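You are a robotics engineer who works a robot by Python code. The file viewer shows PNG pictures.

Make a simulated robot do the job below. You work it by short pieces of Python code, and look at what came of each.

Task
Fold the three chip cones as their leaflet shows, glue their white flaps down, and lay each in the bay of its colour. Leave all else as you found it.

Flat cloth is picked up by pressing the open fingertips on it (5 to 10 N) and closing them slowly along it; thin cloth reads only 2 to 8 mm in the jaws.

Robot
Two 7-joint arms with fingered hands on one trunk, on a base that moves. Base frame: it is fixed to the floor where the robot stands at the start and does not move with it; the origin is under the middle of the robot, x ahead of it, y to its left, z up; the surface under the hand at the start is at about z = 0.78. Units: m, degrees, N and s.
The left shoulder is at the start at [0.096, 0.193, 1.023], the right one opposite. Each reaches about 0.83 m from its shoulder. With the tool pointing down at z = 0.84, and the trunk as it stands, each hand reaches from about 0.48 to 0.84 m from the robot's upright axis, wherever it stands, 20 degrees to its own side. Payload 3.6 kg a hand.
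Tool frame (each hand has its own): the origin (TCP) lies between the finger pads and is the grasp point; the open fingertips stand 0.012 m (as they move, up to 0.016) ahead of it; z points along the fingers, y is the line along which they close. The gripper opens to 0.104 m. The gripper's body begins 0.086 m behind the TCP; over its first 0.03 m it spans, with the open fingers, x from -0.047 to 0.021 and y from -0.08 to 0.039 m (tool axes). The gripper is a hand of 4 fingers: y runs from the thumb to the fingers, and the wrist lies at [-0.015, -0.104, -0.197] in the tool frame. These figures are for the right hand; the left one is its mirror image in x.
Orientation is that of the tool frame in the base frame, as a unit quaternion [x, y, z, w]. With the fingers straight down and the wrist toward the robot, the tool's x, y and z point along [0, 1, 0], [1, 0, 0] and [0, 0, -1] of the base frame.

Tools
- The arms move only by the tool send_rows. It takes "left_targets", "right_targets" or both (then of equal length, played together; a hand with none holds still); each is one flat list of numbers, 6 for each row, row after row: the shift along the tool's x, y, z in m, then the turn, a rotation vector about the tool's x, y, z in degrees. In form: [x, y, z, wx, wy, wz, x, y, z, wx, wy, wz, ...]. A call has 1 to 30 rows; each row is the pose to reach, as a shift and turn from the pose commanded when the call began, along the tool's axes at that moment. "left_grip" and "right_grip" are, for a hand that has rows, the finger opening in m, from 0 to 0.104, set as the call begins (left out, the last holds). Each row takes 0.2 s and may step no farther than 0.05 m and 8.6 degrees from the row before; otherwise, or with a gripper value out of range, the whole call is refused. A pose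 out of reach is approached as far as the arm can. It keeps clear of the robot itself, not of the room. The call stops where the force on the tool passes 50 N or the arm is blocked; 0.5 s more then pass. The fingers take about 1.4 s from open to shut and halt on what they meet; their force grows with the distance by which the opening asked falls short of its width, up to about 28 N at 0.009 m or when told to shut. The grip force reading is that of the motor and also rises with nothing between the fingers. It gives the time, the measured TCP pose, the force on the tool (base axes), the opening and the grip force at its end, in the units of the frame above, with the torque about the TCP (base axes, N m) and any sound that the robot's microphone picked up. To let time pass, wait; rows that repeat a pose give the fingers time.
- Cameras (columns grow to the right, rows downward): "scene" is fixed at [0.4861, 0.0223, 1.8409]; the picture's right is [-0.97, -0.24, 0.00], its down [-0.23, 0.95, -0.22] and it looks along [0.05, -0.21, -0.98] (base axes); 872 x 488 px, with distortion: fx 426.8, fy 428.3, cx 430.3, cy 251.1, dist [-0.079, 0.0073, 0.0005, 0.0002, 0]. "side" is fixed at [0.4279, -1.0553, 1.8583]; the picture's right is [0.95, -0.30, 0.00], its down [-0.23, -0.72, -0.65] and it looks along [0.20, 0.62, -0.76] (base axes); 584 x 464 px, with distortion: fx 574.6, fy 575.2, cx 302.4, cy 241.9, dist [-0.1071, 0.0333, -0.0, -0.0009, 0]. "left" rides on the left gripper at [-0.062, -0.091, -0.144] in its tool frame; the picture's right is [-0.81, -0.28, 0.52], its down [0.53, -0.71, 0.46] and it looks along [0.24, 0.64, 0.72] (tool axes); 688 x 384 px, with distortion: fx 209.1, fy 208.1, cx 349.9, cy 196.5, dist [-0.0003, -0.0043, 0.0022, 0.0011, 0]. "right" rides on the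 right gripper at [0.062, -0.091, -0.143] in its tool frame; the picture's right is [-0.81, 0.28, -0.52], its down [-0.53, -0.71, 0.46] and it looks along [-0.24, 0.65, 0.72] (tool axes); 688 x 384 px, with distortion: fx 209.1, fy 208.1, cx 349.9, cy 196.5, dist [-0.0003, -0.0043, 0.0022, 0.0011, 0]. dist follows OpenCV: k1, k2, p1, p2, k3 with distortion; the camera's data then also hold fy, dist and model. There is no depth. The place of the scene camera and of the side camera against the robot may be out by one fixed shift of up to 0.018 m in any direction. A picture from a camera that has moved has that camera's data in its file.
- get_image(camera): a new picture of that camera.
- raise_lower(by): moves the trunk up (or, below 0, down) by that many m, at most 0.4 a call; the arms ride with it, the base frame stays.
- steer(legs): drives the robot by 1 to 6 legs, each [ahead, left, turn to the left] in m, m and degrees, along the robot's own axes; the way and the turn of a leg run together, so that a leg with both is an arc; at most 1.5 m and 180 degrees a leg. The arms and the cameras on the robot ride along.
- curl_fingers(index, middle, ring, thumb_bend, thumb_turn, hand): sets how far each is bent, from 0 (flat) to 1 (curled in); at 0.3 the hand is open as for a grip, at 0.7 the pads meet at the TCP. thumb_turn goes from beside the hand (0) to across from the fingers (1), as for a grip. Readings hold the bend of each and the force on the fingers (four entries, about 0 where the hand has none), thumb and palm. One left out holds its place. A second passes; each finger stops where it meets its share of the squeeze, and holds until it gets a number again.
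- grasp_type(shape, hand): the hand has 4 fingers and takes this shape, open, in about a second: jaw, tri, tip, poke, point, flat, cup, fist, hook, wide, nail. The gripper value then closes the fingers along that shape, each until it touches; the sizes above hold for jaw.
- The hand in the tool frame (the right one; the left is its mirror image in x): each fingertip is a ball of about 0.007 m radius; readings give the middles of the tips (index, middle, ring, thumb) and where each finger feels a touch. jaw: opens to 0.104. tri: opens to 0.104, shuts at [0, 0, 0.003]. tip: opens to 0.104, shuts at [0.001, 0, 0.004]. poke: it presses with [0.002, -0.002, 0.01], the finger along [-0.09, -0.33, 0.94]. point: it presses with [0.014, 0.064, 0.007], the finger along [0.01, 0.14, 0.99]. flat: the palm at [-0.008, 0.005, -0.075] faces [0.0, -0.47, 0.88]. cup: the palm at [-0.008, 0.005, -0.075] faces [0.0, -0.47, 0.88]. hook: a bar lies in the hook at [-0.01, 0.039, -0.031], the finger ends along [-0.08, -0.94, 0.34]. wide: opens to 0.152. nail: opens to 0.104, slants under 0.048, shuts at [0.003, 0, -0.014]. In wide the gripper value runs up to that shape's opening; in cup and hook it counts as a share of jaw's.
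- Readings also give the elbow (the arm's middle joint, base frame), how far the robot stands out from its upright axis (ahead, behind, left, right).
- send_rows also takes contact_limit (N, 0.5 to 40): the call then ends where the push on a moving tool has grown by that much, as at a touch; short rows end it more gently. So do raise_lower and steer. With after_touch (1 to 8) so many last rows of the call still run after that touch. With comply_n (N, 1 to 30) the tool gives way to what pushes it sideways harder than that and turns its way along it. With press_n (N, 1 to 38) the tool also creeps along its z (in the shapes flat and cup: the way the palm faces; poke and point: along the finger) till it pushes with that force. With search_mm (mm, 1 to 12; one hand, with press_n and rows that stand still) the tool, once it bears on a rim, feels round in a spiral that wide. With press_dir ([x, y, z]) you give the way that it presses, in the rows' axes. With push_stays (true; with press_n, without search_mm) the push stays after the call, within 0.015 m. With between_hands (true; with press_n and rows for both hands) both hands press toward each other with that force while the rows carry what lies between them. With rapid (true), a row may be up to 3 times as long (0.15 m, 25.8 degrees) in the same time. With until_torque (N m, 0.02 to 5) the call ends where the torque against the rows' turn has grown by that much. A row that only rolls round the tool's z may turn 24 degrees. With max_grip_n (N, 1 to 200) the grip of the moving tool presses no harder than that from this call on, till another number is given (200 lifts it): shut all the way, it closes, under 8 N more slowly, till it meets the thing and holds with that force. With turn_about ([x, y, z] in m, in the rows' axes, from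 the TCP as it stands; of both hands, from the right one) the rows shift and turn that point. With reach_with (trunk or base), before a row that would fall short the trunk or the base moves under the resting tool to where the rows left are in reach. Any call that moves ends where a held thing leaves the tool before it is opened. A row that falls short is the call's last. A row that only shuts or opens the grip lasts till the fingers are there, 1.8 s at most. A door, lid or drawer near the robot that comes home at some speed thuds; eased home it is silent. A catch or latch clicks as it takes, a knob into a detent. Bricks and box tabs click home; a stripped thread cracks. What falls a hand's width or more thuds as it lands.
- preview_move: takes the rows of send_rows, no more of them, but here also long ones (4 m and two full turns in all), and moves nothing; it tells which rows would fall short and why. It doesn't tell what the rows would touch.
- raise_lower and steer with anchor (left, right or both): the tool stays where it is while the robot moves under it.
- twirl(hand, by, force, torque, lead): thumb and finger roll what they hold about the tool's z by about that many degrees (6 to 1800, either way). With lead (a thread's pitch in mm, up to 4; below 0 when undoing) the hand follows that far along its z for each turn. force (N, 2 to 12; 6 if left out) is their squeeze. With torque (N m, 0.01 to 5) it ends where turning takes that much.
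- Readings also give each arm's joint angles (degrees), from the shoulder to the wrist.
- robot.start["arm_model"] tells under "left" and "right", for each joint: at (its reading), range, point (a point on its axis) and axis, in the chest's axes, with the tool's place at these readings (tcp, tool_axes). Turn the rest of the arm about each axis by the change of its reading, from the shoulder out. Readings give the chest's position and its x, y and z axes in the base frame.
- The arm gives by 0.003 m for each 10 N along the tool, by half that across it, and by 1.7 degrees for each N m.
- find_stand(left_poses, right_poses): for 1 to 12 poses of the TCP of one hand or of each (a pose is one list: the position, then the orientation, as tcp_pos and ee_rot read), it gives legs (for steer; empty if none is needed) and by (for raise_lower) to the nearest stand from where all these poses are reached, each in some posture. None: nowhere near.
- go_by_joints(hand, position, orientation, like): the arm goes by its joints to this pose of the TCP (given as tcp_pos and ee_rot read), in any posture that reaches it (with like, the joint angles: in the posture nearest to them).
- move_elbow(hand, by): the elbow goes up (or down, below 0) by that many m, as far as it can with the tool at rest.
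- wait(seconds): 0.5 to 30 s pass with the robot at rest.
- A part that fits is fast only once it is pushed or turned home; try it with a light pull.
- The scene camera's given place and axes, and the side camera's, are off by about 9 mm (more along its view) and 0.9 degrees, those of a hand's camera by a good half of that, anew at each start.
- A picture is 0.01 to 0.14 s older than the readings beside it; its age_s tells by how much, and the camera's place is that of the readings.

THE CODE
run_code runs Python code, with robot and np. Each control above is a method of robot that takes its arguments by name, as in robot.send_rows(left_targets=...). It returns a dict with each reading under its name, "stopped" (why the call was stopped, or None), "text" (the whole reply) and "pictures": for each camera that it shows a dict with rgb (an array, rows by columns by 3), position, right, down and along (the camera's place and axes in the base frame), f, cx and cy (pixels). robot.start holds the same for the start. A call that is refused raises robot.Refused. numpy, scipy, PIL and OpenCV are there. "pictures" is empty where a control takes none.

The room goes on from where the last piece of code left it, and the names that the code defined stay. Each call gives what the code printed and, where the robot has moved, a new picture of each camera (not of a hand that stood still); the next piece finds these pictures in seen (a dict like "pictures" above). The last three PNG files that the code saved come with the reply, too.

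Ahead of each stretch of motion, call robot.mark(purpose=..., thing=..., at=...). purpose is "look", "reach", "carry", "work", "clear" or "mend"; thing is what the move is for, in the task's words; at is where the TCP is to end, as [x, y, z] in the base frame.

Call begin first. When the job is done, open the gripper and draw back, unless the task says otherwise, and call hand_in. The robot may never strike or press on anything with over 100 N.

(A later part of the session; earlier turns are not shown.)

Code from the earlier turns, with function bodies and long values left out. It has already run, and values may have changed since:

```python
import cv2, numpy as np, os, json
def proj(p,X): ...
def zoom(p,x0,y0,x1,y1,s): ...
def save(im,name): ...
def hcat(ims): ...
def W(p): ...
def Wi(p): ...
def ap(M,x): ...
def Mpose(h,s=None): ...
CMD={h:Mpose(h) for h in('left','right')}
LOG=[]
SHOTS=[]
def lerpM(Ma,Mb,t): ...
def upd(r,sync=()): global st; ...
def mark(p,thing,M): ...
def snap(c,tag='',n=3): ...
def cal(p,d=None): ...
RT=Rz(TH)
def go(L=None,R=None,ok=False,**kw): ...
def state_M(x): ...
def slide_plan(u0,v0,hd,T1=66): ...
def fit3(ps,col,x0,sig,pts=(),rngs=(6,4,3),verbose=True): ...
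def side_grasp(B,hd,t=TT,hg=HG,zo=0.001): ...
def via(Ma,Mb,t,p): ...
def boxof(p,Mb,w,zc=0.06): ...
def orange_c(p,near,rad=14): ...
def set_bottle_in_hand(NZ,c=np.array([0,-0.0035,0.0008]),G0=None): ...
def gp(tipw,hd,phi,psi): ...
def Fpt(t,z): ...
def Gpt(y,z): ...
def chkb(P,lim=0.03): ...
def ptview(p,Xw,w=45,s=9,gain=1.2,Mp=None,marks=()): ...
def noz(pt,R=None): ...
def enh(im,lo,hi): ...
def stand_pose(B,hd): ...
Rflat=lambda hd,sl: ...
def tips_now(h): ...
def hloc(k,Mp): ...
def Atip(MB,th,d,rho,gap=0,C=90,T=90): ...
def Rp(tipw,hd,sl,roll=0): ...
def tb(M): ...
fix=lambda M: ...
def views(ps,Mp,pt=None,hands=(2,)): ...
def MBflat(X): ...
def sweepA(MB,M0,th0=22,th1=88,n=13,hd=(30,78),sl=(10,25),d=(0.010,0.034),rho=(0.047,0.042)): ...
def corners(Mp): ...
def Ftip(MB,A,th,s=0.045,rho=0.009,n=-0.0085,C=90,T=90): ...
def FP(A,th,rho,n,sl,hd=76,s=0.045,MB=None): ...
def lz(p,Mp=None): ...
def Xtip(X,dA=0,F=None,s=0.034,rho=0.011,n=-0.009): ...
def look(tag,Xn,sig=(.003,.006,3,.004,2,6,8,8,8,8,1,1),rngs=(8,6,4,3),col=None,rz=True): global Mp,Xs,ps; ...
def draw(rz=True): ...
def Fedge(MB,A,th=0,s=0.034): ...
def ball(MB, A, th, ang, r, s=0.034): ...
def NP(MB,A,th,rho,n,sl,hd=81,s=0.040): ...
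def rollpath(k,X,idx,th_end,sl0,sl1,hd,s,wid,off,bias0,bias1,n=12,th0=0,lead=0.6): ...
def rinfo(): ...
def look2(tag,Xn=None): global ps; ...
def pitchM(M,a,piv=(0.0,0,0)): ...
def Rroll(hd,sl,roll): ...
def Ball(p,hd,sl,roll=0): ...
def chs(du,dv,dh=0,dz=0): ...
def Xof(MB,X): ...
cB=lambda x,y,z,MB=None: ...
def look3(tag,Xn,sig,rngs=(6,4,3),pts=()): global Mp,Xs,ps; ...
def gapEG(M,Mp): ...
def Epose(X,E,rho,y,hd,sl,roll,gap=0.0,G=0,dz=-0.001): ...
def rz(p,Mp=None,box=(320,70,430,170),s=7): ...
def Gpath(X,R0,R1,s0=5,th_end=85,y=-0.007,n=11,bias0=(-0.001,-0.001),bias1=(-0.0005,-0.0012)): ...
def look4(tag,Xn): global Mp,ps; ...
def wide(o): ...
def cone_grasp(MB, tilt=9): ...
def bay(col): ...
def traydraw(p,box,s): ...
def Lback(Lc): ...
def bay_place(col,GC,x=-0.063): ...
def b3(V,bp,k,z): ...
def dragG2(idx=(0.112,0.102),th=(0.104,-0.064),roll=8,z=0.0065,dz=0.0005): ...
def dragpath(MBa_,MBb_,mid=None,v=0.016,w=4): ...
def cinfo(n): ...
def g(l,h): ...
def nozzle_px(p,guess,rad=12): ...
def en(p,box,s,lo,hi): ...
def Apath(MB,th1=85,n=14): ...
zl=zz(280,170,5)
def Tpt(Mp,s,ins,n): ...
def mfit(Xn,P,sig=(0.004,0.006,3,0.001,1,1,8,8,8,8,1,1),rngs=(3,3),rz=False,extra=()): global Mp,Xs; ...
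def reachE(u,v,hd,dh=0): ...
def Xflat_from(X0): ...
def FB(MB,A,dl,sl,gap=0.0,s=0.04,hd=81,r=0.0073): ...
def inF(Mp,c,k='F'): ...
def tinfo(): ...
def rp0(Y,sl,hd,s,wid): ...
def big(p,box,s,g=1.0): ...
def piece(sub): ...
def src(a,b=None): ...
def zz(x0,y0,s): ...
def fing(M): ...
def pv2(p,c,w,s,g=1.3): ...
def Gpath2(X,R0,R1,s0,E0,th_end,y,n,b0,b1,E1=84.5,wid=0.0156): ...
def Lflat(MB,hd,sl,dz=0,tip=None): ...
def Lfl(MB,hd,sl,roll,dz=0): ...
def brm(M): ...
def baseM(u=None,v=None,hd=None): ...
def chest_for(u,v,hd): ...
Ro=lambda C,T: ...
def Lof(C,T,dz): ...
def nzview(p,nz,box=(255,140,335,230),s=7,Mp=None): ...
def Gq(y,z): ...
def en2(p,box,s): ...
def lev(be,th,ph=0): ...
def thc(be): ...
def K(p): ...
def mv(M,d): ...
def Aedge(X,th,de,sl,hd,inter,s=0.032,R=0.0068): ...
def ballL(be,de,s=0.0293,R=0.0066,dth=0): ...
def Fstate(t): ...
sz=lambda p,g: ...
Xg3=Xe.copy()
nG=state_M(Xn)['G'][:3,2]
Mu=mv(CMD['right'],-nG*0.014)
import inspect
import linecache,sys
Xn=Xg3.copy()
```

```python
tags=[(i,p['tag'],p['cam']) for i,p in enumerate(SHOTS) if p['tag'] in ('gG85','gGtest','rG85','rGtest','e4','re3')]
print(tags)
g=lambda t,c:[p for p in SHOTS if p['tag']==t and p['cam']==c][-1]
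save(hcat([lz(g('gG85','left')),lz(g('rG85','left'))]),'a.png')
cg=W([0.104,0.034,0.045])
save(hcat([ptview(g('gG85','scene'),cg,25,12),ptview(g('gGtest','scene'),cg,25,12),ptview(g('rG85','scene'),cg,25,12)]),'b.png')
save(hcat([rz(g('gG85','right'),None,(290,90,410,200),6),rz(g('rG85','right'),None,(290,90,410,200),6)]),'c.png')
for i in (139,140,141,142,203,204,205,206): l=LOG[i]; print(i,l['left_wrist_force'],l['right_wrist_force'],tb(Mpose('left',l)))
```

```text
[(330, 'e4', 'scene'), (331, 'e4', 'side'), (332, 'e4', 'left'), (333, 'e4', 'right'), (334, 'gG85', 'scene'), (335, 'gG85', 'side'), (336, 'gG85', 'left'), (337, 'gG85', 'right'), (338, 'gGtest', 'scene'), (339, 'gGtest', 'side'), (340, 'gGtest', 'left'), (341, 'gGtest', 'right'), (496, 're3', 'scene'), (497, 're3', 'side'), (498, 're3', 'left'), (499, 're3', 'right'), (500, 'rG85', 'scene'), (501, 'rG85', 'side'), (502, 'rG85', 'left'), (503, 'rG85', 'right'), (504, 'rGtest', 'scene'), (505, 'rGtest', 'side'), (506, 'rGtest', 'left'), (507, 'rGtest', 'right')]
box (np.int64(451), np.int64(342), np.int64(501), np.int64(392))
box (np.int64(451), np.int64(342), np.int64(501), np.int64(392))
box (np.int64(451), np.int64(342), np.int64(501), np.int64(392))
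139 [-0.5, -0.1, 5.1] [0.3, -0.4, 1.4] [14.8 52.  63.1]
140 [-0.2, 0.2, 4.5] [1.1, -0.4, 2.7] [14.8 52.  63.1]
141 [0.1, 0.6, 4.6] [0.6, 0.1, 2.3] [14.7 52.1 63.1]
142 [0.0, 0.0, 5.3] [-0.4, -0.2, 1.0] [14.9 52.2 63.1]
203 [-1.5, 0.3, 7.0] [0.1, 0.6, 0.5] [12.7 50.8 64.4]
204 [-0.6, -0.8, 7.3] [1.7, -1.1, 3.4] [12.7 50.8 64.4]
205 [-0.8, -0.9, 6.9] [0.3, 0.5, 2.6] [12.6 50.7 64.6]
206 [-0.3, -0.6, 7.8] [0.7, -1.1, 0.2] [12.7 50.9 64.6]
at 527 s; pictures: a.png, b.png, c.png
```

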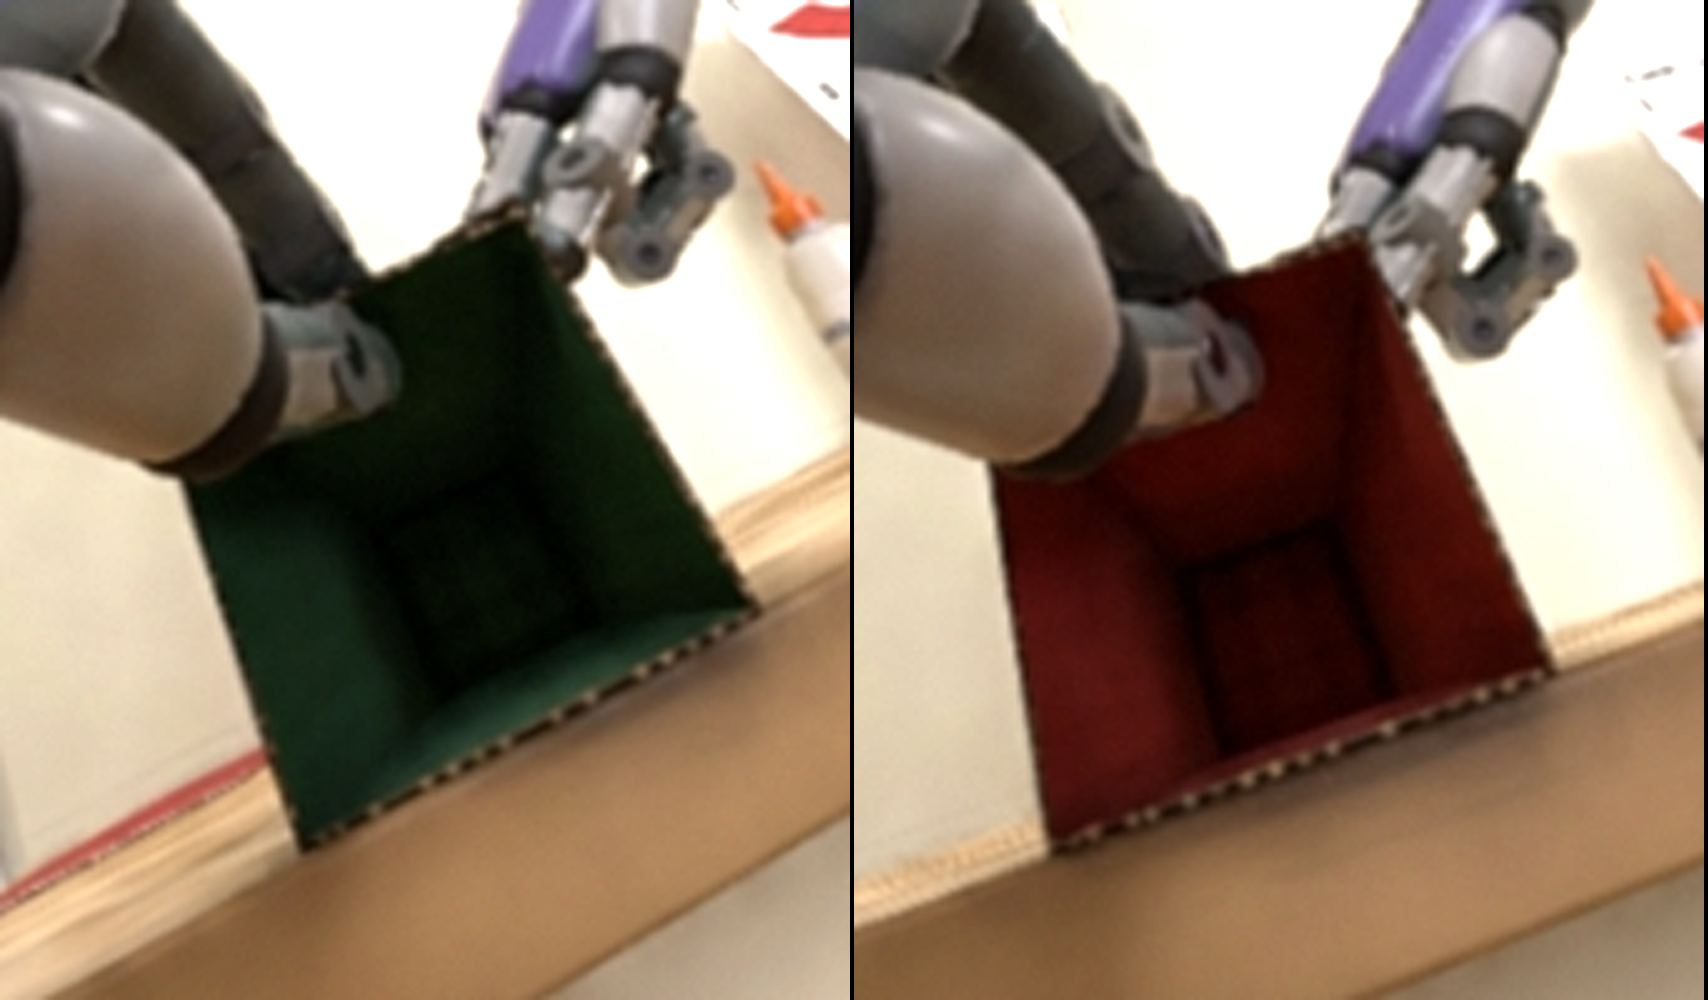

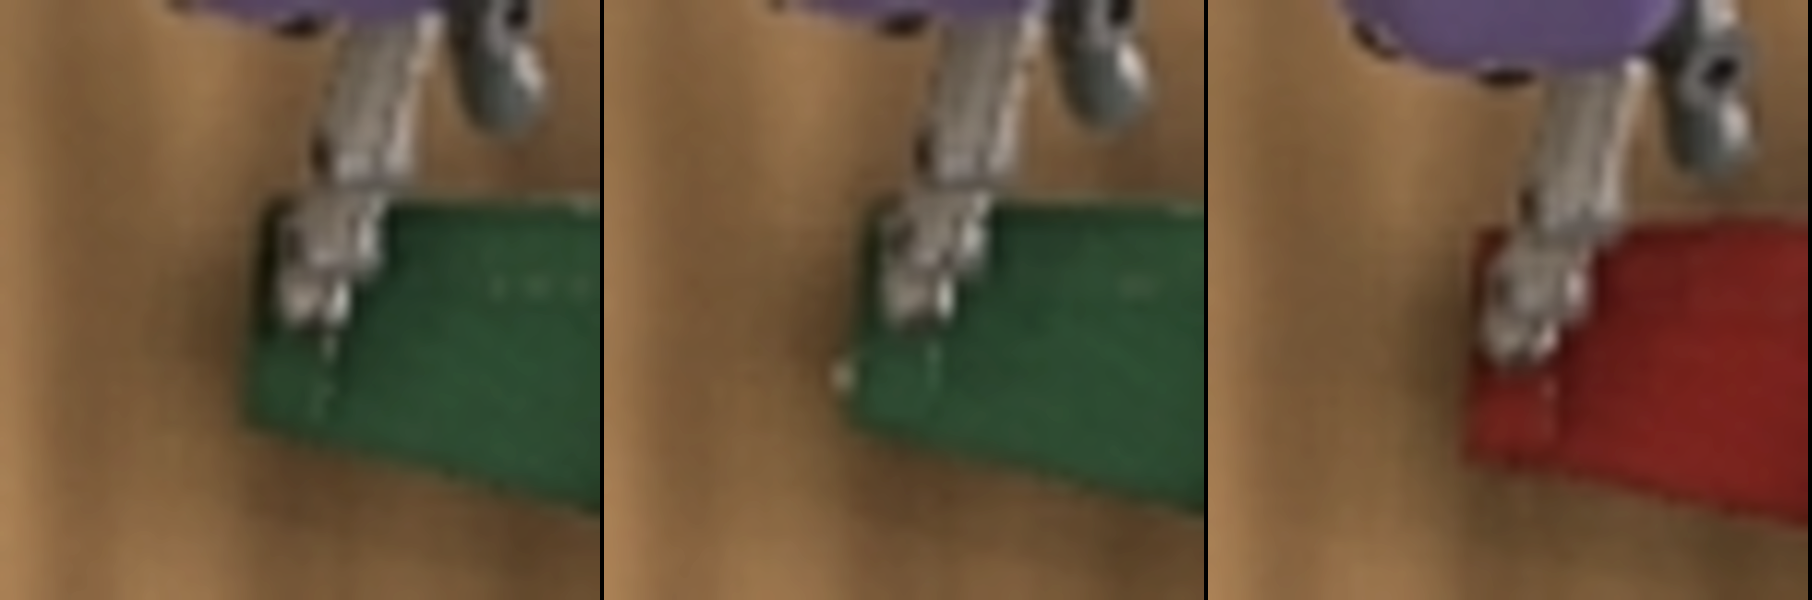

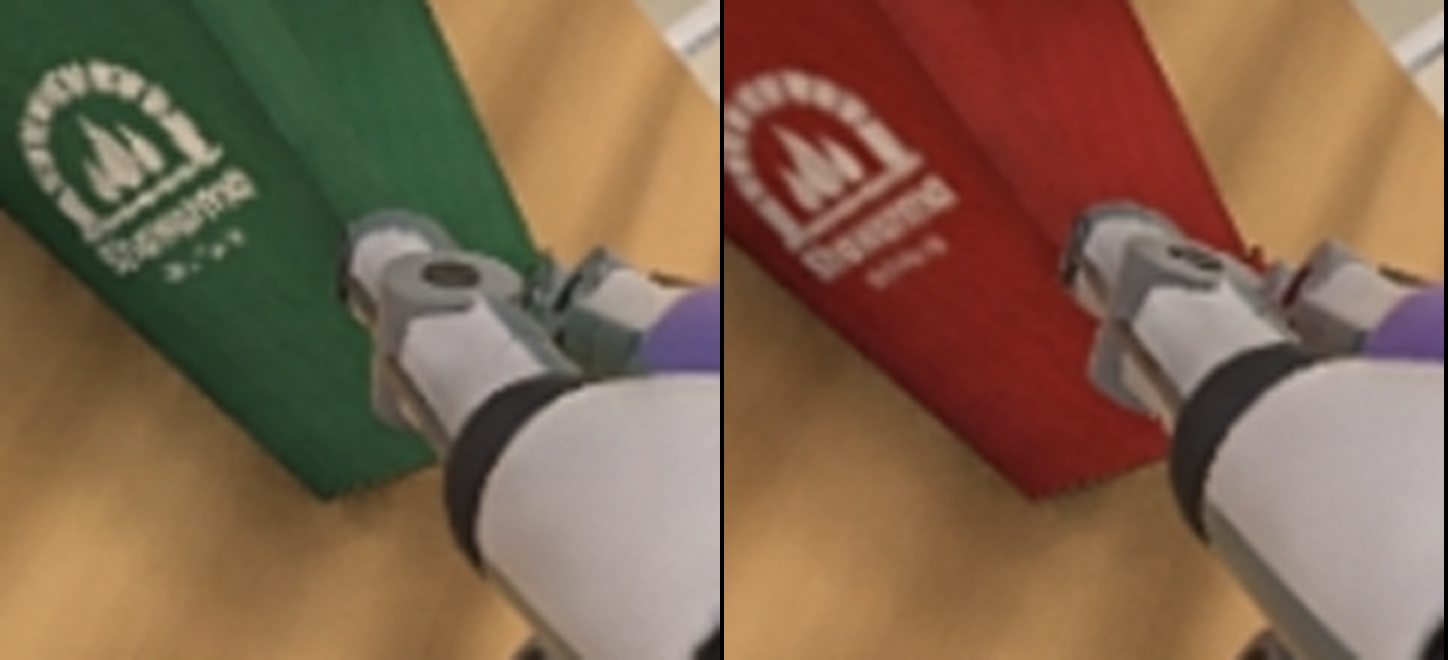

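```python
for i,l in enumerate(LOG):
    try:
        Mr=Mpose('right',l); t=np.array(l['right_fingertips'][0])
        print(i,l['time_s'],l.get('right_shape'),(Wi(ap(Mr,t))*1e3).round(0),'ff',l['right_finger forces'][0],'g',l['right_grasp_force'])
    except Exception as e: print(i,l.get('time_s'),'?')
```

```text
25. -21.  19.] ff 0.0 g 0.2
35 85.9 fingers [ 50. -52.  75.] ff 0.1 g 0.0
36 89.3 wide [ 186. -113.   65.] ff 0.0 g 0.1
37 90.8 wide [210. -66.  52.] ff 0.0 g 0.1
38 92.7 wide [191. -55.  51.] ff 1.5 g 5.0
39 93.5 wide [190. -56.  52.] ff 4.5 g 7.1
40 99.2 wide [ 25. -34.  69.] ff 3.5 g 7.4
41 100.6 wide [ 31. -35.  60.] ff 3.4 g 7.1
42 104.2 wide [ 90. -26.  60.] ff 3.9 g 7.0
43 106.1 wide [185.  30.  71.] ff 3.8 g 6.8
44 109.6 wide [191.  47.  73.] ff 4.0 g 6.9
45 114.7 wide [270. -48.  63.] ff 3.6 g 6.9
46 116.4 wide [270. -50.  49.] ff 3.2 g 6.9
47 121.5 wide [  27. -126.   73.] ff 0.1 g 0.1
48 122.4 flat [ 56. -88. 102.] ff 0.0 g 0.0
49 123.7 fingers [ 58. -85. 107.] ff 0.0 g 0.1
50 126.2 fingers [-14. -42.  -8.] ff 0.3 g 0.1
51 127.9 fingers [  8. -49.  12.] ff 0.2 g 0.1
52 129.0 fingers [  8. -49.  11.] ff 0.2 g 0.3
53 130.1 fingers [  7. -50.  10.] ff 0.6 g 0.2
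54 133.7 fingers [ 35. -11.  43.] ff 0.6 g 0.2
55 135.3 fingers [ 49. -19.  64.] ff 0.3 g 0.6
56 136.2 fingers [ 50. -18.  64.] ff 0.3 g 0.1
57 137.5 fingers [ 49. -19.  64.] ff 0.3 g 0.1
58 138.5 fingers [ 49. -19.  64.] ff 0.2 g 0.3
59 141.0 fingers [ 50. -19.  64.] ff 0.0 g 0.1
60 143.4 fingers [ 36. -27.  34.] ff 0.1 g 0.0
61 146.0 fingers [43. 26. 69.] ff 2.5 g 1.2
62 147.6 fingers [42. 26. 88.] ff 0.7 g 0.2
63 150.5 fingers [ 32. -39.  47.] ff 0.1 g 0.1
64 153.9 fingers [38. 11. 73.] ff 0.6 g 0.6
65 156.6 fingers [39. 29. 66.] ff 2.0 g 1.2
66 157.4 fingers [40. 32. 66.] ff 2.7 g 1.2
67 165.4 fingers [40. 32. 66.] ff 2.5 g 1.1
68 166.4 fingers [40. 29. 69.] ff 0.1 g 0.1
69 168.9 fingers [143.  -8.   9.] ff 0.1 g 0.2
70 170.3 fingers [140.  20.  12.] ff 0.4 g 0.0
71 172.4 fingers [146.  20.  17.] ff 0.7 g 0.5
72 175.8 fingers [119.  37.  60.] ff 0.2 g 0.2
73 178.4 fingers [101.  40.  53.] ff 1.1 g 0.2
74 179.4 fingers [100.  40.  53.] ff 1.5 g 0.7
75 187.4 fingers [100.  40.  53.] ff 1.6 g 0.5
76 188.2 fingers [101.  36.  59.] ff 0.0 g 0.2
77 194.7 fingers [152.  66. 116.] ff 0.0 g 0.0
78 195.6 wide [137.  62. 109.] ff 0.0 g 0.2
79 197.5 wide [127.  60.  42.] ff 0.0 g 0.1
80 199.2 wide [112.  61.  38.] ff 4.2 g 4.0
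81 204.1 wide [ 191. -556.  112.] ff 4.0 g 4.2
82 205.5 wide [ 187. -555.   50.] ff 3.9 g 3.9
83 206.7 wide [ 187. -554.   45.] ff 3.8 g 4.0
84 209.0 wide [ 194. -554.   96.] ff 0.0 g 0.0
85 212.0 wide [ 247. -316.   13.] ff 0.0 g 0.2
86 213.3 fingers [ 248. -317.   12.] ff 0.0 g 0.0
87 214.1 fingers [ 258. -312.   16.] ff 0.0 g 0.1
88 215.0 fingers [ 258. -312.   16.] ff 0.1 g 0.1
89 216.2 fingers [ 261. -311.    7.] ff 2.3 g 2.3
90 222.2 fingers [ 56. 123.   7.] ff 2.5 g 3.1
91 223.7 fingers [ 56. 123.   7.] ff 2.4 g 2.6
92 226.6 fingers [ 51. 117.  14.] ff 0.0 g 0.1
93 229.0 fingers [20.  5.  7.] ff 1.5 g 0.4
94 230.1 fingers [19.  6.  7.] ff 3.3 g 1.6
95 233.1 fingers [19.  6.  7.] ff 3.7 g 2.0
96 235.6 fingers [19.  7.  7.] ff 3.7 g 2.1
97 238.4 fingers [46. 25.  6.] ff 5.1 g 2.5
98 240.2 fingers [ 54. -19.  33.] ff 0.0 g 0.0
99 244.0 wide [263. -99.  62.] ff 0.1 g 0.0
100 245.4 wide [285. -60.  51.] ff 0.1 g 0.0
101 248.7 wide [267. -50.  51.] ff 4.2 g 7.0
102 254.4 wide [ 19. -24.  74.] ff 3.1 g 7.1
103 258.7 wide [ 85. -29.  65.] ff 3.3 g 6.8
104 262.4 wide [190.  45.  56.] ff 3.3 g 7.2
105 264.8 wide [186.  24.  58.] ff 3.3 g 7.3
106 266.4 wide [189.  50.  57.] ff 3.3 g 7.4
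107 271.6 wide [ 267. -178.   57.] ff 3.5 g 6.9
108 272.9 wide [ 267. -177.   52.] ff 3.7 g 7.2
109 277.5 wide [  23. -140.   49.] ff 0.0 g 0.1
110 278.4 flat [  56. -114.   92.] ff 0.0 g 0.1
111 279.7 fingers [  57. -115.   96.] ff 0.0 g 0.0
112 281.0 fingers [  57. -115.   96.] ff 0.0 g 0.0
113 283.9 fingers [-11. -30. -13.] ff 0.0 g 0.0
114 285.2 fingers [-12. -30. -13.] ff 0.1 g 0.1
115 289.1 fingers [ 6.  3. 43.] ff 0.5 g 0.2
116 290.1 fingers [ 6.  2. 43.] ff 0.4 g 0.0
117 292.7 fingers [ 24. -57.  34.] ff 0.0 g 0.0
118 294.7 fingers [42. 32. 60.] ff 0.3 g 0.1
119 297.3 fingers [42. 32. 60.] ff 0.3 g 0.1
120 298.5 fingers [42. 32. 61.] ff 1.1 g 0.8
121 300.8 fingers [ 33. -34.  45.] ff 0.1 g 0.0
122 304.3 fingers [34. 31. 75.] ff 0.0 g 0.0
123 307.5 fingers [32. -9. 61.] ff 0.2 g 0.1
124 309.6 fingers [35. 32. 70.] ff 1.0 g 0.8
125 311.3 fingers [38. 33. 93.] ff 0.4 g 0.2
126 312.8 fingers [35. 34. 77.] ff 0.7 g 0.6
127 315.8 fingers [35. 53. 67.] ff 2.0 g 1.2
128 316.4 fingers [36. 53. 66.] ff 2.0 g 0.5
129 324.4 fingers [36. 53. 66.] ff 1.9 g 1.0
130 325.5 fingers [37. 50. 74.] ff 0.2 g 0.2
131 326.7 fingers [35. 56. 63.] ff 3.7 g 2.4
132 334.2 fingers [35. 56. 63.] ff 3.5 g 1.6
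133 335.1 fingers [36. 54. 71.] ff 0.0 g 0.0
134 338.0 fingers [147.  11.  15.] ff 0.0 g 0.1
135 339.9 fingers [143.   9.  15.] ff 0.7 g 0.7
136 343.2 fingers [125.  26.  66.] ff 0.2 g 0.3
137 346.1 fingers [99. 30. 52.] ff 0.0 g 0.1
138 350.7 fingers [122.  27.  62.] ff 0.3 g 0.1
139 353.6 fingers [105.  31.  55.] ff 1.0 g 1.4
140 354.4 fingers [103.  30.  51.] ff 2.5 g 1.4
141 362.4 fingers [103.  33.  52.] ff 2.6 g 1.3
142 363.5 fingers [105.  28.  62.] ff 0.0 g 0.1
143 371.4 fingers [159.  50. 119.] ff 0.1 g 0.0
144 372.3 wide [141.  48. 111.] ff 0.0 g 0.1
145 374.2 wide [134.  48.  45.] ff 0.0 g 0.1
146 375.8 wide [119.  49.  40.] ff 5.8 g 4.2
147 380.8 wide [ 172. -653.  118.] ff 4.6 g 3.5
148 382.3 wide [ 174. -655.   48.] ff 4.4 g 3.8
149 383.4 wide [ 172. -654.   47.] ff 4.8 g 3.9
150 386.1 wide [ 177. -655.   97.] ff 0.1 g 0.1
151 390.8 wide [137.  -6.  67.] ff 0.1 g 0.0
152 392.9 wide [355. 101.  67.] ff 0.1 g 0.1
153 394.2 fingers [355. 101.  68.] ff 0.0 g 0.1
154 396.3 fingers [428. 106.  14.] ff 0.0 g 0.1
155 397.4 fingers [428. 105.   6.] ff 2.0 g 2.7
156 402.7 fingers [215.   5.   6.] ff 1.6 g 2.8
157 408.0 fingers [ 55. 125.   7.] ff 2.4 g 2.8
158 410.1 fingers [ 48. 124.   7.] ff 2.5 g 3.2
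159 411.5 fingers [ 48. 124.   7.] ff 2.4 g 3.0
160 413.6 fingers [ 48. 124.   7.] ff 2.7 g 3.5
161 414.6 fingers [ 45. 116.  14.] ff 0.1 g 0.1
162 416.7 fingers [14.  6.  9.] ff 1.4 g 0.9
163 417.8 fingers [14.  8.  7.] ff 3.0 g 1.8
164 420.8 fingers [16.  8.  8.] ff 3.5 g 1.5
165 423.1 fingers [15.  8.  7.] ff 3.6 g 1.8
166 426.0 fingers [45. 25.  6.] ff 4.0 g 1.9
167 427.5 fingers [ 34. -22.  35.] ff 0.1 g 0.0
168 431.8 wide [ 246. -230.   64.] ff 0.0 g 0.0
169 433.2 wide [ 280. -192.   49.] ff 0.0 g 0.0
170 434.5 wide [ 279. -192.   49.] ff 0.0 g 0.0
171 437.4 wide [ 265. -179.   50.] ff 3.4 g 6.9
172 442.7 wide [20. -7. 75.] ff 3.3 g 7.0
173 446.8 wide [ 88. -10.  66.] ff 3.9 g 7.1
174 451.2 wide [197.  64.  58.] ff 4.0 g 6.9
175 456.7 wide [ 268. -175.   58.] ff 3.4 g 7.4
176 458.2 wide [ 268. -177.   50.] ff 3.6 g 7.3
177 463.0 wide [  22. -129.   49.] ff 0.0 g 0.0
178 463.9 flat [  54. -106.   92.] ff 0.0 g 0.1
179 465.2 fingers [  56. -104.   96.] ff 0.1 g 0.1
180 468.3 fingers [ -9.  -6. -13.] ff 0.1 g 0.0
181 472.1 fingers [36.  7. 90.] ff 1.2 g 0.8
182 473.6 fingers [ 40.   0. 104.] ff 0.5 g 0.1
183 474.4 fingers [ 40.   0. 105.] ff 0.1 g 0.1
184 476.3 fingers [ 20. -54.  20.] ff 0.0 g 0.0
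185 477.3 fingers [ 17. -48.  18.] ff 0.5 g 0.0
186 481.1 fingers [26. 21. 79.] ff 0.0 g 0.1
187 483.4 fingers [ 11. -50.  12.] ff 0.0 g 0.0
188 486.1 fingers [28.  9. 91.] ff 0.8 g 0.8
189 487.7 fingers [33.  7. 97.] ff 0.8 g 0.5
190 488.8 fingers [33.  7. 97.] ff 0.5 g 0.4
191 489.6 fingers [33.  7. 97.] ff 0.6 g 0.0
192 490.5 fingers [ 34.   6. 100.] ff 0.5 g 0.4
193 491.2 fingers [ 36.   9. 103.] ff 0.5 g 0.6
194 493.8 fingers [30. 30. 80.] ff 1.2 g 0.4
195 496.6 fingers [30. 45. 69.] ff 3.5 g 1.5
196 497.5 fingers [30. 45. 69.] ff 3.0 g 1.5
197 498.1 fingers [31. 44. 67.] ff 4.6 g 2.2
198 505.6 fingers [31. 45. 67.] ff 4.6 g 2.2
199 506.5 fingers [31. 41. 76.] ff 0.0 g 0.0
200 509.4 fingers [144.  11.  10.] ff 0.1 g 0.0
201 511.3 fingers [144.  11.  13.] ff 0.6 g 0.4
202 514.6 fingers [122.  35.  58.] ff 0.2 g 0.1
203 517.3 fingers [104.  35.  56.] ff 1.1 g 1.3
204 518.2 fingers [103.  36.  51.] ff 3.5 g 1.8
205 526.2 fingers [103.  36.  50.] ff 3.0 g 1.4
206 527.1 fingers [103.  35.  62.] ff 0.1 g 0.1
at 527 s; pictures: none, as the robot has not moved
```

```python
last=None; out=[]
for i,p in enumerate(SHOTS):
    if p['tag']!=last: out.append(f"{i}:{p['tag']}"); last=p['tag']
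print(' '.join(out))
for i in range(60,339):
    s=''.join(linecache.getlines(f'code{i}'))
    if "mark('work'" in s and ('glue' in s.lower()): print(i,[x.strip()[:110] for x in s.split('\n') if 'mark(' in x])
```

```text
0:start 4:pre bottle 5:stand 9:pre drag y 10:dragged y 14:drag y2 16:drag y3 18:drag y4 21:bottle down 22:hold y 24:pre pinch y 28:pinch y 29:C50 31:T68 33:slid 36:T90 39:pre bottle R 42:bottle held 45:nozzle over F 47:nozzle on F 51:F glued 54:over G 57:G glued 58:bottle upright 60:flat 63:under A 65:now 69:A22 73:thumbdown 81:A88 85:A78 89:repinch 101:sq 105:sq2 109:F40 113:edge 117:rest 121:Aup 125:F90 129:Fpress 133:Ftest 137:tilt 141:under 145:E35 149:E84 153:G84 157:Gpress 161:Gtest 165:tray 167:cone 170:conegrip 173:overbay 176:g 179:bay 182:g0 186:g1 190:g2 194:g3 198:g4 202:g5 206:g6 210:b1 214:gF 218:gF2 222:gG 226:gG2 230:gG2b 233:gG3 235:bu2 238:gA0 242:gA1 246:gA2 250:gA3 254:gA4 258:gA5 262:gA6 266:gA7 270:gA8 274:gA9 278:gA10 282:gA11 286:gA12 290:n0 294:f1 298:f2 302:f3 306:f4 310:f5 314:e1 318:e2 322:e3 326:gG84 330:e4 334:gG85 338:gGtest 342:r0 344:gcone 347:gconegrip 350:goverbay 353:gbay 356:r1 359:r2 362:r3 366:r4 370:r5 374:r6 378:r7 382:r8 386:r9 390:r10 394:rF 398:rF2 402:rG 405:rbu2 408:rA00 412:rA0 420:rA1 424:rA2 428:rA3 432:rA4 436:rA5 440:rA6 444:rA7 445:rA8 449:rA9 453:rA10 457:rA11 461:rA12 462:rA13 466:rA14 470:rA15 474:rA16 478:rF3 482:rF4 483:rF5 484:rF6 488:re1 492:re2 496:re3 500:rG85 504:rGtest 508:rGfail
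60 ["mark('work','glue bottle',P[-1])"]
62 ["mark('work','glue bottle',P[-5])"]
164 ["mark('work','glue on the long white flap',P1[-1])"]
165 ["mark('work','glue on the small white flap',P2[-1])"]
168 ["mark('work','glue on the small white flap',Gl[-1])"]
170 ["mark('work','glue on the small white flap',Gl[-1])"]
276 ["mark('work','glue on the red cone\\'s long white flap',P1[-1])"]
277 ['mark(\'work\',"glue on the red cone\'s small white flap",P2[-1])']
at 527 s; pictures: none, as the robot has not moved
```

```python
def en3(p,box,s):
    z=zoom(p,*box,s).astype(float); g=z[...,2]; lo,hi=np.percentile(g[g>100],[3,99.5]); return np.clip((z-lo+15)/(hi-lo+30)*255,0,255).astype(np.uint8)
save(hcat([en3(SHOTS[57],(240,150,305,210),10),en3(SHOTS[233],(240,150,305,210),10),en3(SHOTS[402],(240,150,305,210),10)]),'a.png')
pl=snap('left','rGnow',10)
z=zoom(pl,*[int(v) for v in (*zl(300,490),*zl(520,650))],24).astype(float)
save(np.clip((z-60)/(200-60)*255,0,255).astype(np.uint8),'b.png')
print(zl(300,490),zl(520,650))
ims=[]
for i in (141,145,314,318,326,488,492):
    p=SHOTS[i+2]; print(i,p['tag'],p['cam'])
save(hcat([lz(SHOTS[147]),lz(SHOTS[328])]),'c.png')
```

```text
[339.5 267.5] [383.5 299.5]
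141 under left
145 E35 left
314 e1 left
318 e2 left
326 gG84 left
488 re1 left
492 re2 left
at 527 s; pictures: a.png, b.png, c.png
```

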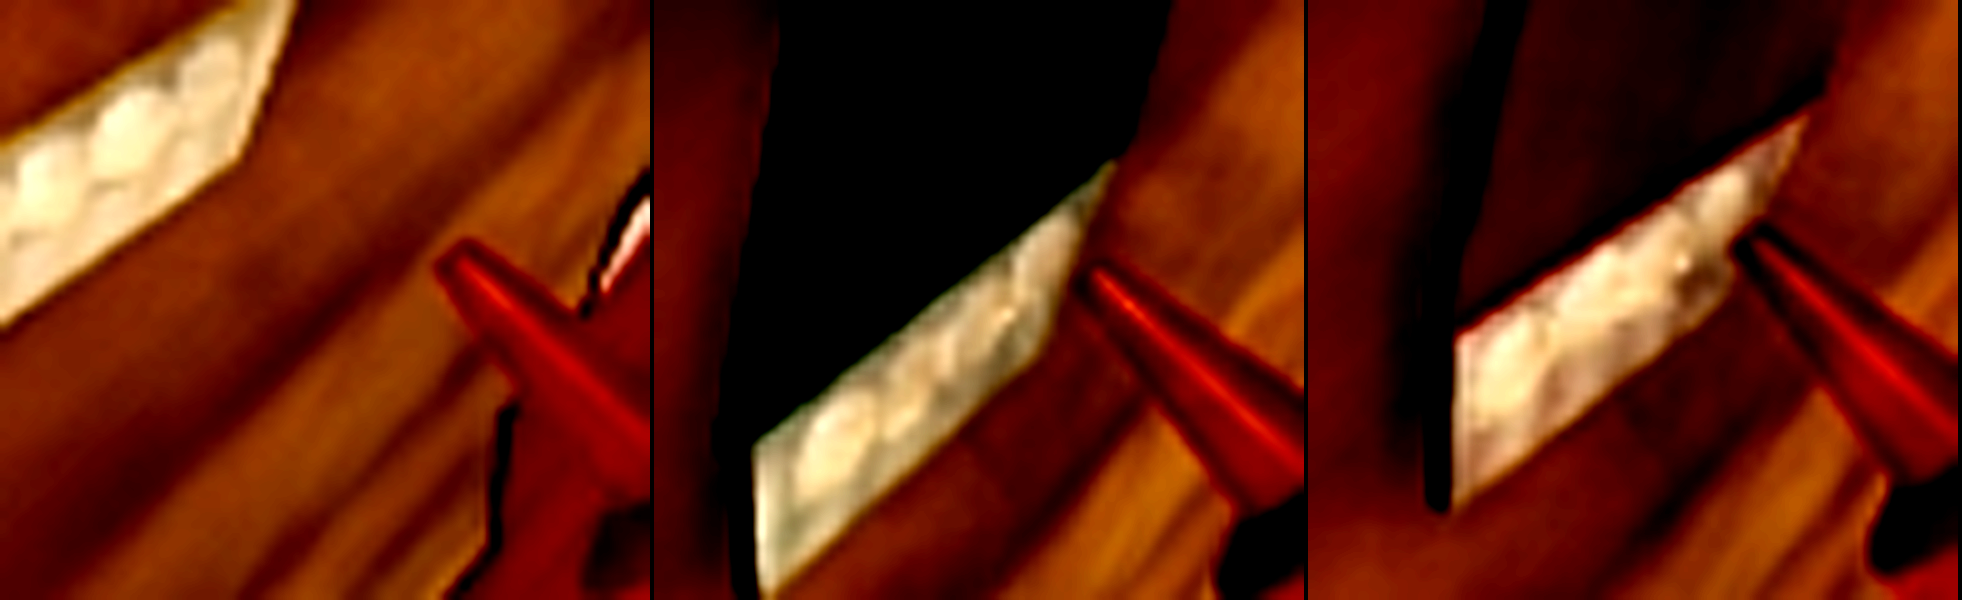

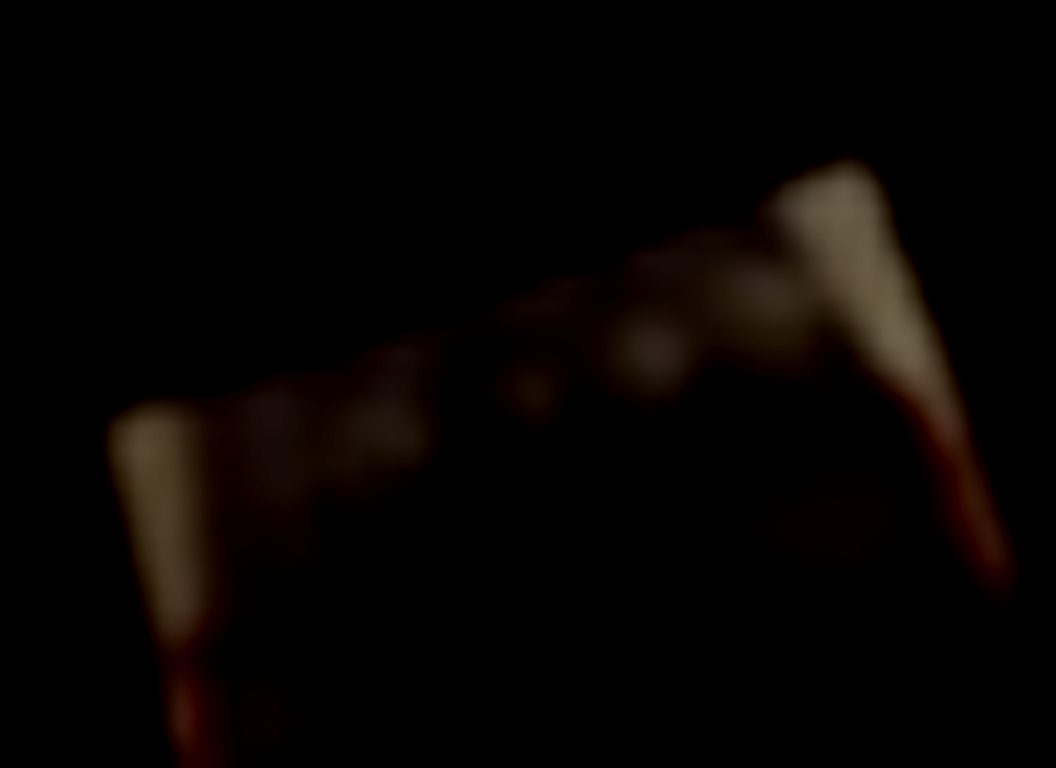

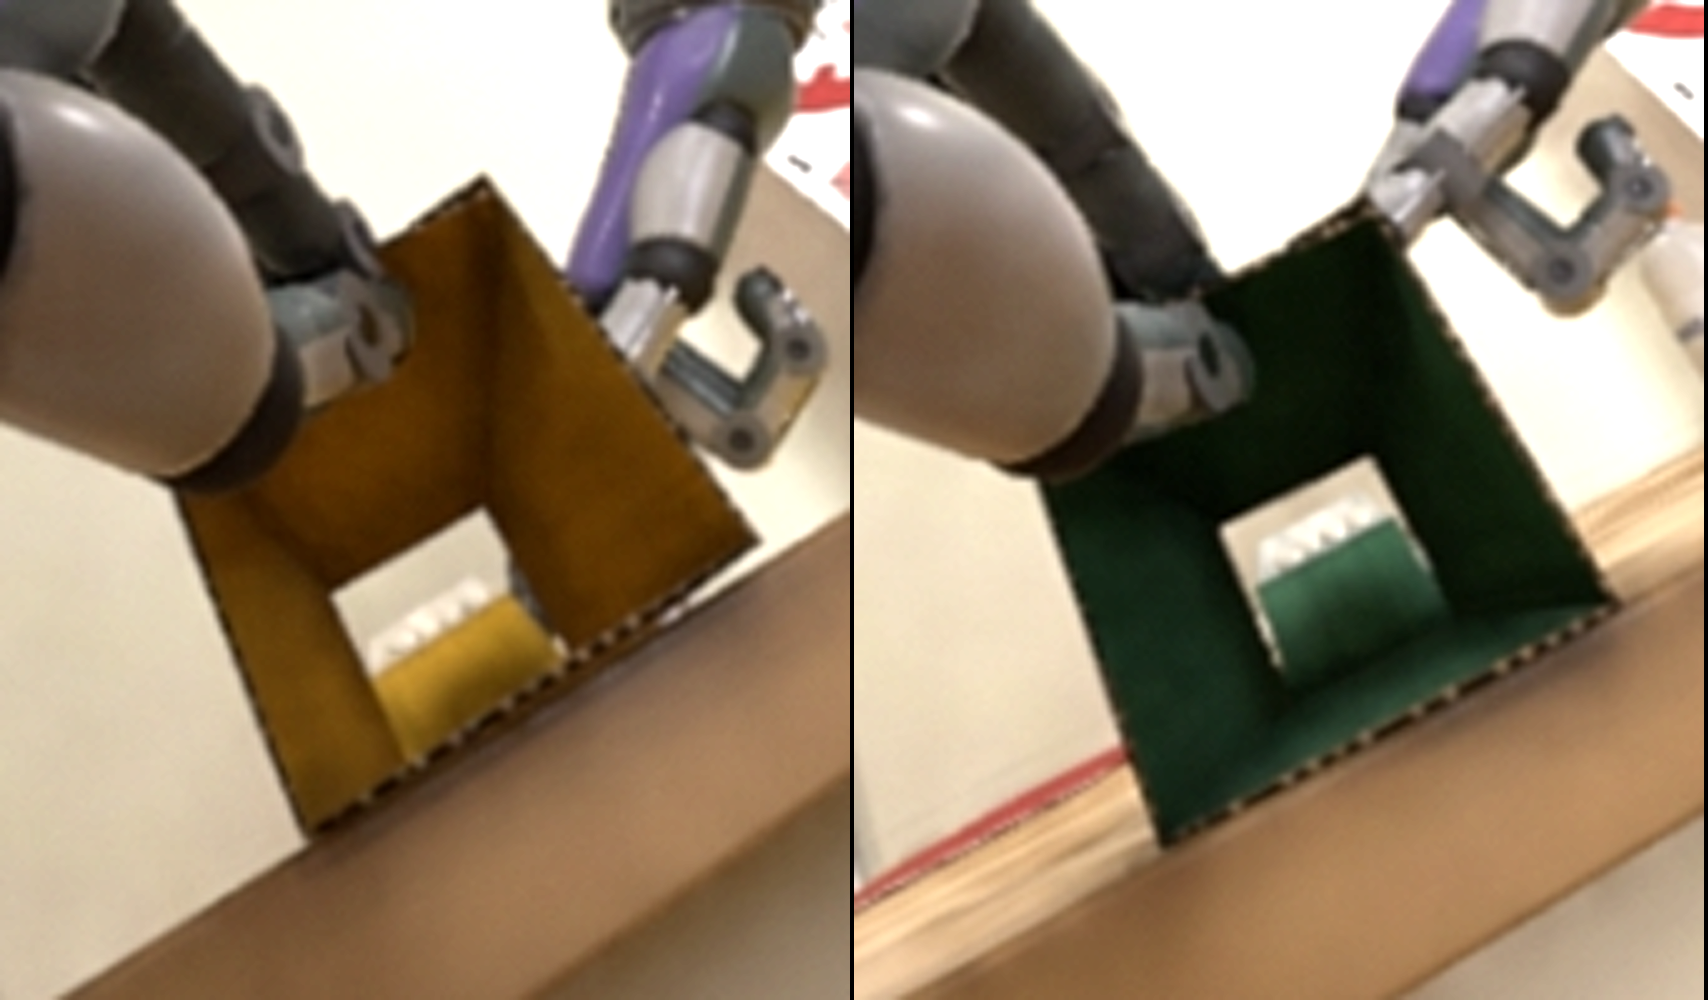

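```python
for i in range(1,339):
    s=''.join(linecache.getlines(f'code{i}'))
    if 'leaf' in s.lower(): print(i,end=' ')
print()
import os
print(sorted(os.listdir('.'))[:80])
def rect(p,u0,u1,v0,v1,res=0.0003,z=0.001):
    us=np.arange(u1,u0,-res); vs=np.arange(v1,v0,-res)
    U,V=np.meshgrid(us,vs,indexing='ij'); P=np.stack([U,V,np.full_like(U,z)],-1).reshape(-1,3)
    return U.shape,P
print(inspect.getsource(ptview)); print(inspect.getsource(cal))
```

```text
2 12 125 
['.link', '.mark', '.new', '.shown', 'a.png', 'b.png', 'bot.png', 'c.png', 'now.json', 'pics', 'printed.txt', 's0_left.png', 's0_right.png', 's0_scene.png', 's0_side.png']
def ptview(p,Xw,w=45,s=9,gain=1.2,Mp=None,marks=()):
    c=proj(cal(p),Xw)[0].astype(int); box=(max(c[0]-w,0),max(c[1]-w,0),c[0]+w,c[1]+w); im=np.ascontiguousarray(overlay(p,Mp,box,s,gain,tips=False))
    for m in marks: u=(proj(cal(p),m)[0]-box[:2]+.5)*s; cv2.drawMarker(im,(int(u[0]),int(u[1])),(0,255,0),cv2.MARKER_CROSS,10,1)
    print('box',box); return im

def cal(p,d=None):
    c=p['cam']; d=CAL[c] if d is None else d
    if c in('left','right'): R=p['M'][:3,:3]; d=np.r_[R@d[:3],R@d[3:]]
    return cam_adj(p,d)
at 527 s; pictures: none, as the robot has not moved
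```

```python
def rectify(p,u0,u1,v0,v1,res=0.0003,z=0.001):
    us=np.arange(u1,u0,-res); vs=np.arange(v1,v0,-res)
    U,V=np.meshgrid(us,vs,indexing='ij'); P=np.stack([U,V,np.full_like(U,z)],-1).reshape(-1,3)
    Pw=P@RT.T+W([0,0,0])
    uv=proj(cal(p),Pw).reshape(*U.shape,2).astype(np.float32)
    return cv2.remap(np.clip(p['rgb'],0,255).astype(np.float32),uv[...,0],uv[...,1],cv2.INTER_CUBIC).clip(0,255).astype(np.uint8)
pa_=snap('side','leaf',6); pb_=snap('scene','leaf',6)
save(np.vstack([rectify(pa_,0.32,0.49,-0.73,-0.28),rectify(pb_,0.32,0.49,-0.73,-0.28)]),'a.png')
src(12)
```

```text
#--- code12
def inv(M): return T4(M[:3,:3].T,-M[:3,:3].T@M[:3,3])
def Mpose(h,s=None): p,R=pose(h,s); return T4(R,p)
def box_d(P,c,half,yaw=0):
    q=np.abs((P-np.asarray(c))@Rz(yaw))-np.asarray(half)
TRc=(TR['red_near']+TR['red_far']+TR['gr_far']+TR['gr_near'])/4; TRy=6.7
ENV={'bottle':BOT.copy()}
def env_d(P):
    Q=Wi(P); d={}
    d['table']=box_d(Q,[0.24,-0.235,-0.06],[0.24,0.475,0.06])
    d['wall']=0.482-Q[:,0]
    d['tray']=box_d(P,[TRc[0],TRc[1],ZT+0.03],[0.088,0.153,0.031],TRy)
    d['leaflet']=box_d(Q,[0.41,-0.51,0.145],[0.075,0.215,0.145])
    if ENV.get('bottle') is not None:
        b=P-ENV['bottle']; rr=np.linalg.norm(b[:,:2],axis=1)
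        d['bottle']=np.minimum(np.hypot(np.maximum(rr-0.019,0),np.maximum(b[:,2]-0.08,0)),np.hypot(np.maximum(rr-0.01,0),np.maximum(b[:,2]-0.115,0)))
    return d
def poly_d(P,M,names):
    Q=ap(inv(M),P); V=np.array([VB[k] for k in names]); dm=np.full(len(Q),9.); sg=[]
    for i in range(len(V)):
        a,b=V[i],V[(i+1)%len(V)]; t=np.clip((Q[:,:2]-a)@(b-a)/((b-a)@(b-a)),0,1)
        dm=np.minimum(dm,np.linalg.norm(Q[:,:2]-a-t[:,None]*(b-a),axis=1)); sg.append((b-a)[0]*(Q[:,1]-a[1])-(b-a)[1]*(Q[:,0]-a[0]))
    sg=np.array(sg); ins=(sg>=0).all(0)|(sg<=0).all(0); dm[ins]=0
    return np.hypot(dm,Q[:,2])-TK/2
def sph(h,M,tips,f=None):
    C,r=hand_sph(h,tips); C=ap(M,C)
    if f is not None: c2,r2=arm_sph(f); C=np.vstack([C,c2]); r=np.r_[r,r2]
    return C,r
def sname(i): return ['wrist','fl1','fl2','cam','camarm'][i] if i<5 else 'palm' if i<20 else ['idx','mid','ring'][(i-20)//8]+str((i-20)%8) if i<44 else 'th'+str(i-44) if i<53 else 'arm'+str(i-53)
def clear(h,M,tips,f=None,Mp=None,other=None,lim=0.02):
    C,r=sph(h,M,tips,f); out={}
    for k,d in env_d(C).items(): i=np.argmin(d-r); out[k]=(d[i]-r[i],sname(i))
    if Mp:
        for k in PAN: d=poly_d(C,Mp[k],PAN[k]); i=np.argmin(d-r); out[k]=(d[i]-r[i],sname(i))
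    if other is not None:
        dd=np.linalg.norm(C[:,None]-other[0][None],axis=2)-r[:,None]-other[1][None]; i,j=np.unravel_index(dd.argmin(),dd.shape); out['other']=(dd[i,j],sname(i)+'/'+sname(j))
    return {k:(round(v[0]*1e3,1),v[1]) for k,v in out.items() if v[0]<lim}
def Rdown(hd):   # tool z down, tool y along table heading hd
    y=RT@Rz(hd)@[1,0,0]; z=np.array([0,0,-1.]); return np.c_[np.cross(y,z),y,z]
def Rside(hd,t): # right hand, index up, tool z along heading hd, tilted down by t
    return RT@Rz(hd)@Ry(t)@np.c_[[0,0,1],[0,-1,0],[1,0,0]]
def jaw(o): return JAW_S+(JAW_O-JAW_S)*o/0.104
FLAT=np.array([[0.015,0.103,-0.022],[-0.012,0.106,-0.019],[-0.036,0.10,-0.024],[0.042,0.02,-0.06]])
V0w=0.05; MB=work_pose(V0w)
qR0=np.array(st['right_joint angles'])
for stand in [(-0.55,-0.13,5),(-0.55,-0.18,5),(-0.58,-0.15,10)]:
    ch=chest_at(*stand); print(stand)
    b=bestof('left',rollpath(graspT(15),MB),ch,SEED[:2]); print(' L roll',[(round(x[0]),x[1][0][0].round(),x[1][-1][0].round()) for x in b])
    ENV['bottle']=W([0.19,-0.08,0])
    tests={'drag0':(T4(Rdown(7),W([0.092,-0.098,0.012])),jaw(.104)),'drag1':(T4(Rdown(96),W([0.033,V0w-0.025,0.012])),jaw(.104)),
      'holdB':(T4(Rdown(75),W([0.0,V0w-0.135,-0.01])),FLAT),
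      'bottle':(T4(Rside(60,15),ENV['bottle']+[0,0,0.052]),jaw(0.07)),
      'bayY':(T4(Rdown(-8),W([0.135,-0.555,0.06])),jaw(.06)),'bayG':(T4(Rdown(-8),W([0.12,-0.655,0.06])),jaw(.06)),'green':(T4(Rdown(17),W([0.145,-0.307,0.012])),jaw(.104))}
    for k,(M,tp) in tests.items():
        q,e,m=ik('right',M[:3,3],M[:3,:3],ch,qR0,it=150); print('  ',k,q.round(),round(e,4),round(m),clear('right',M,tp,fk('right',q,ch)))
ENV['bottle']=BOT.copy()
at 527 s; pictures: a.png
```

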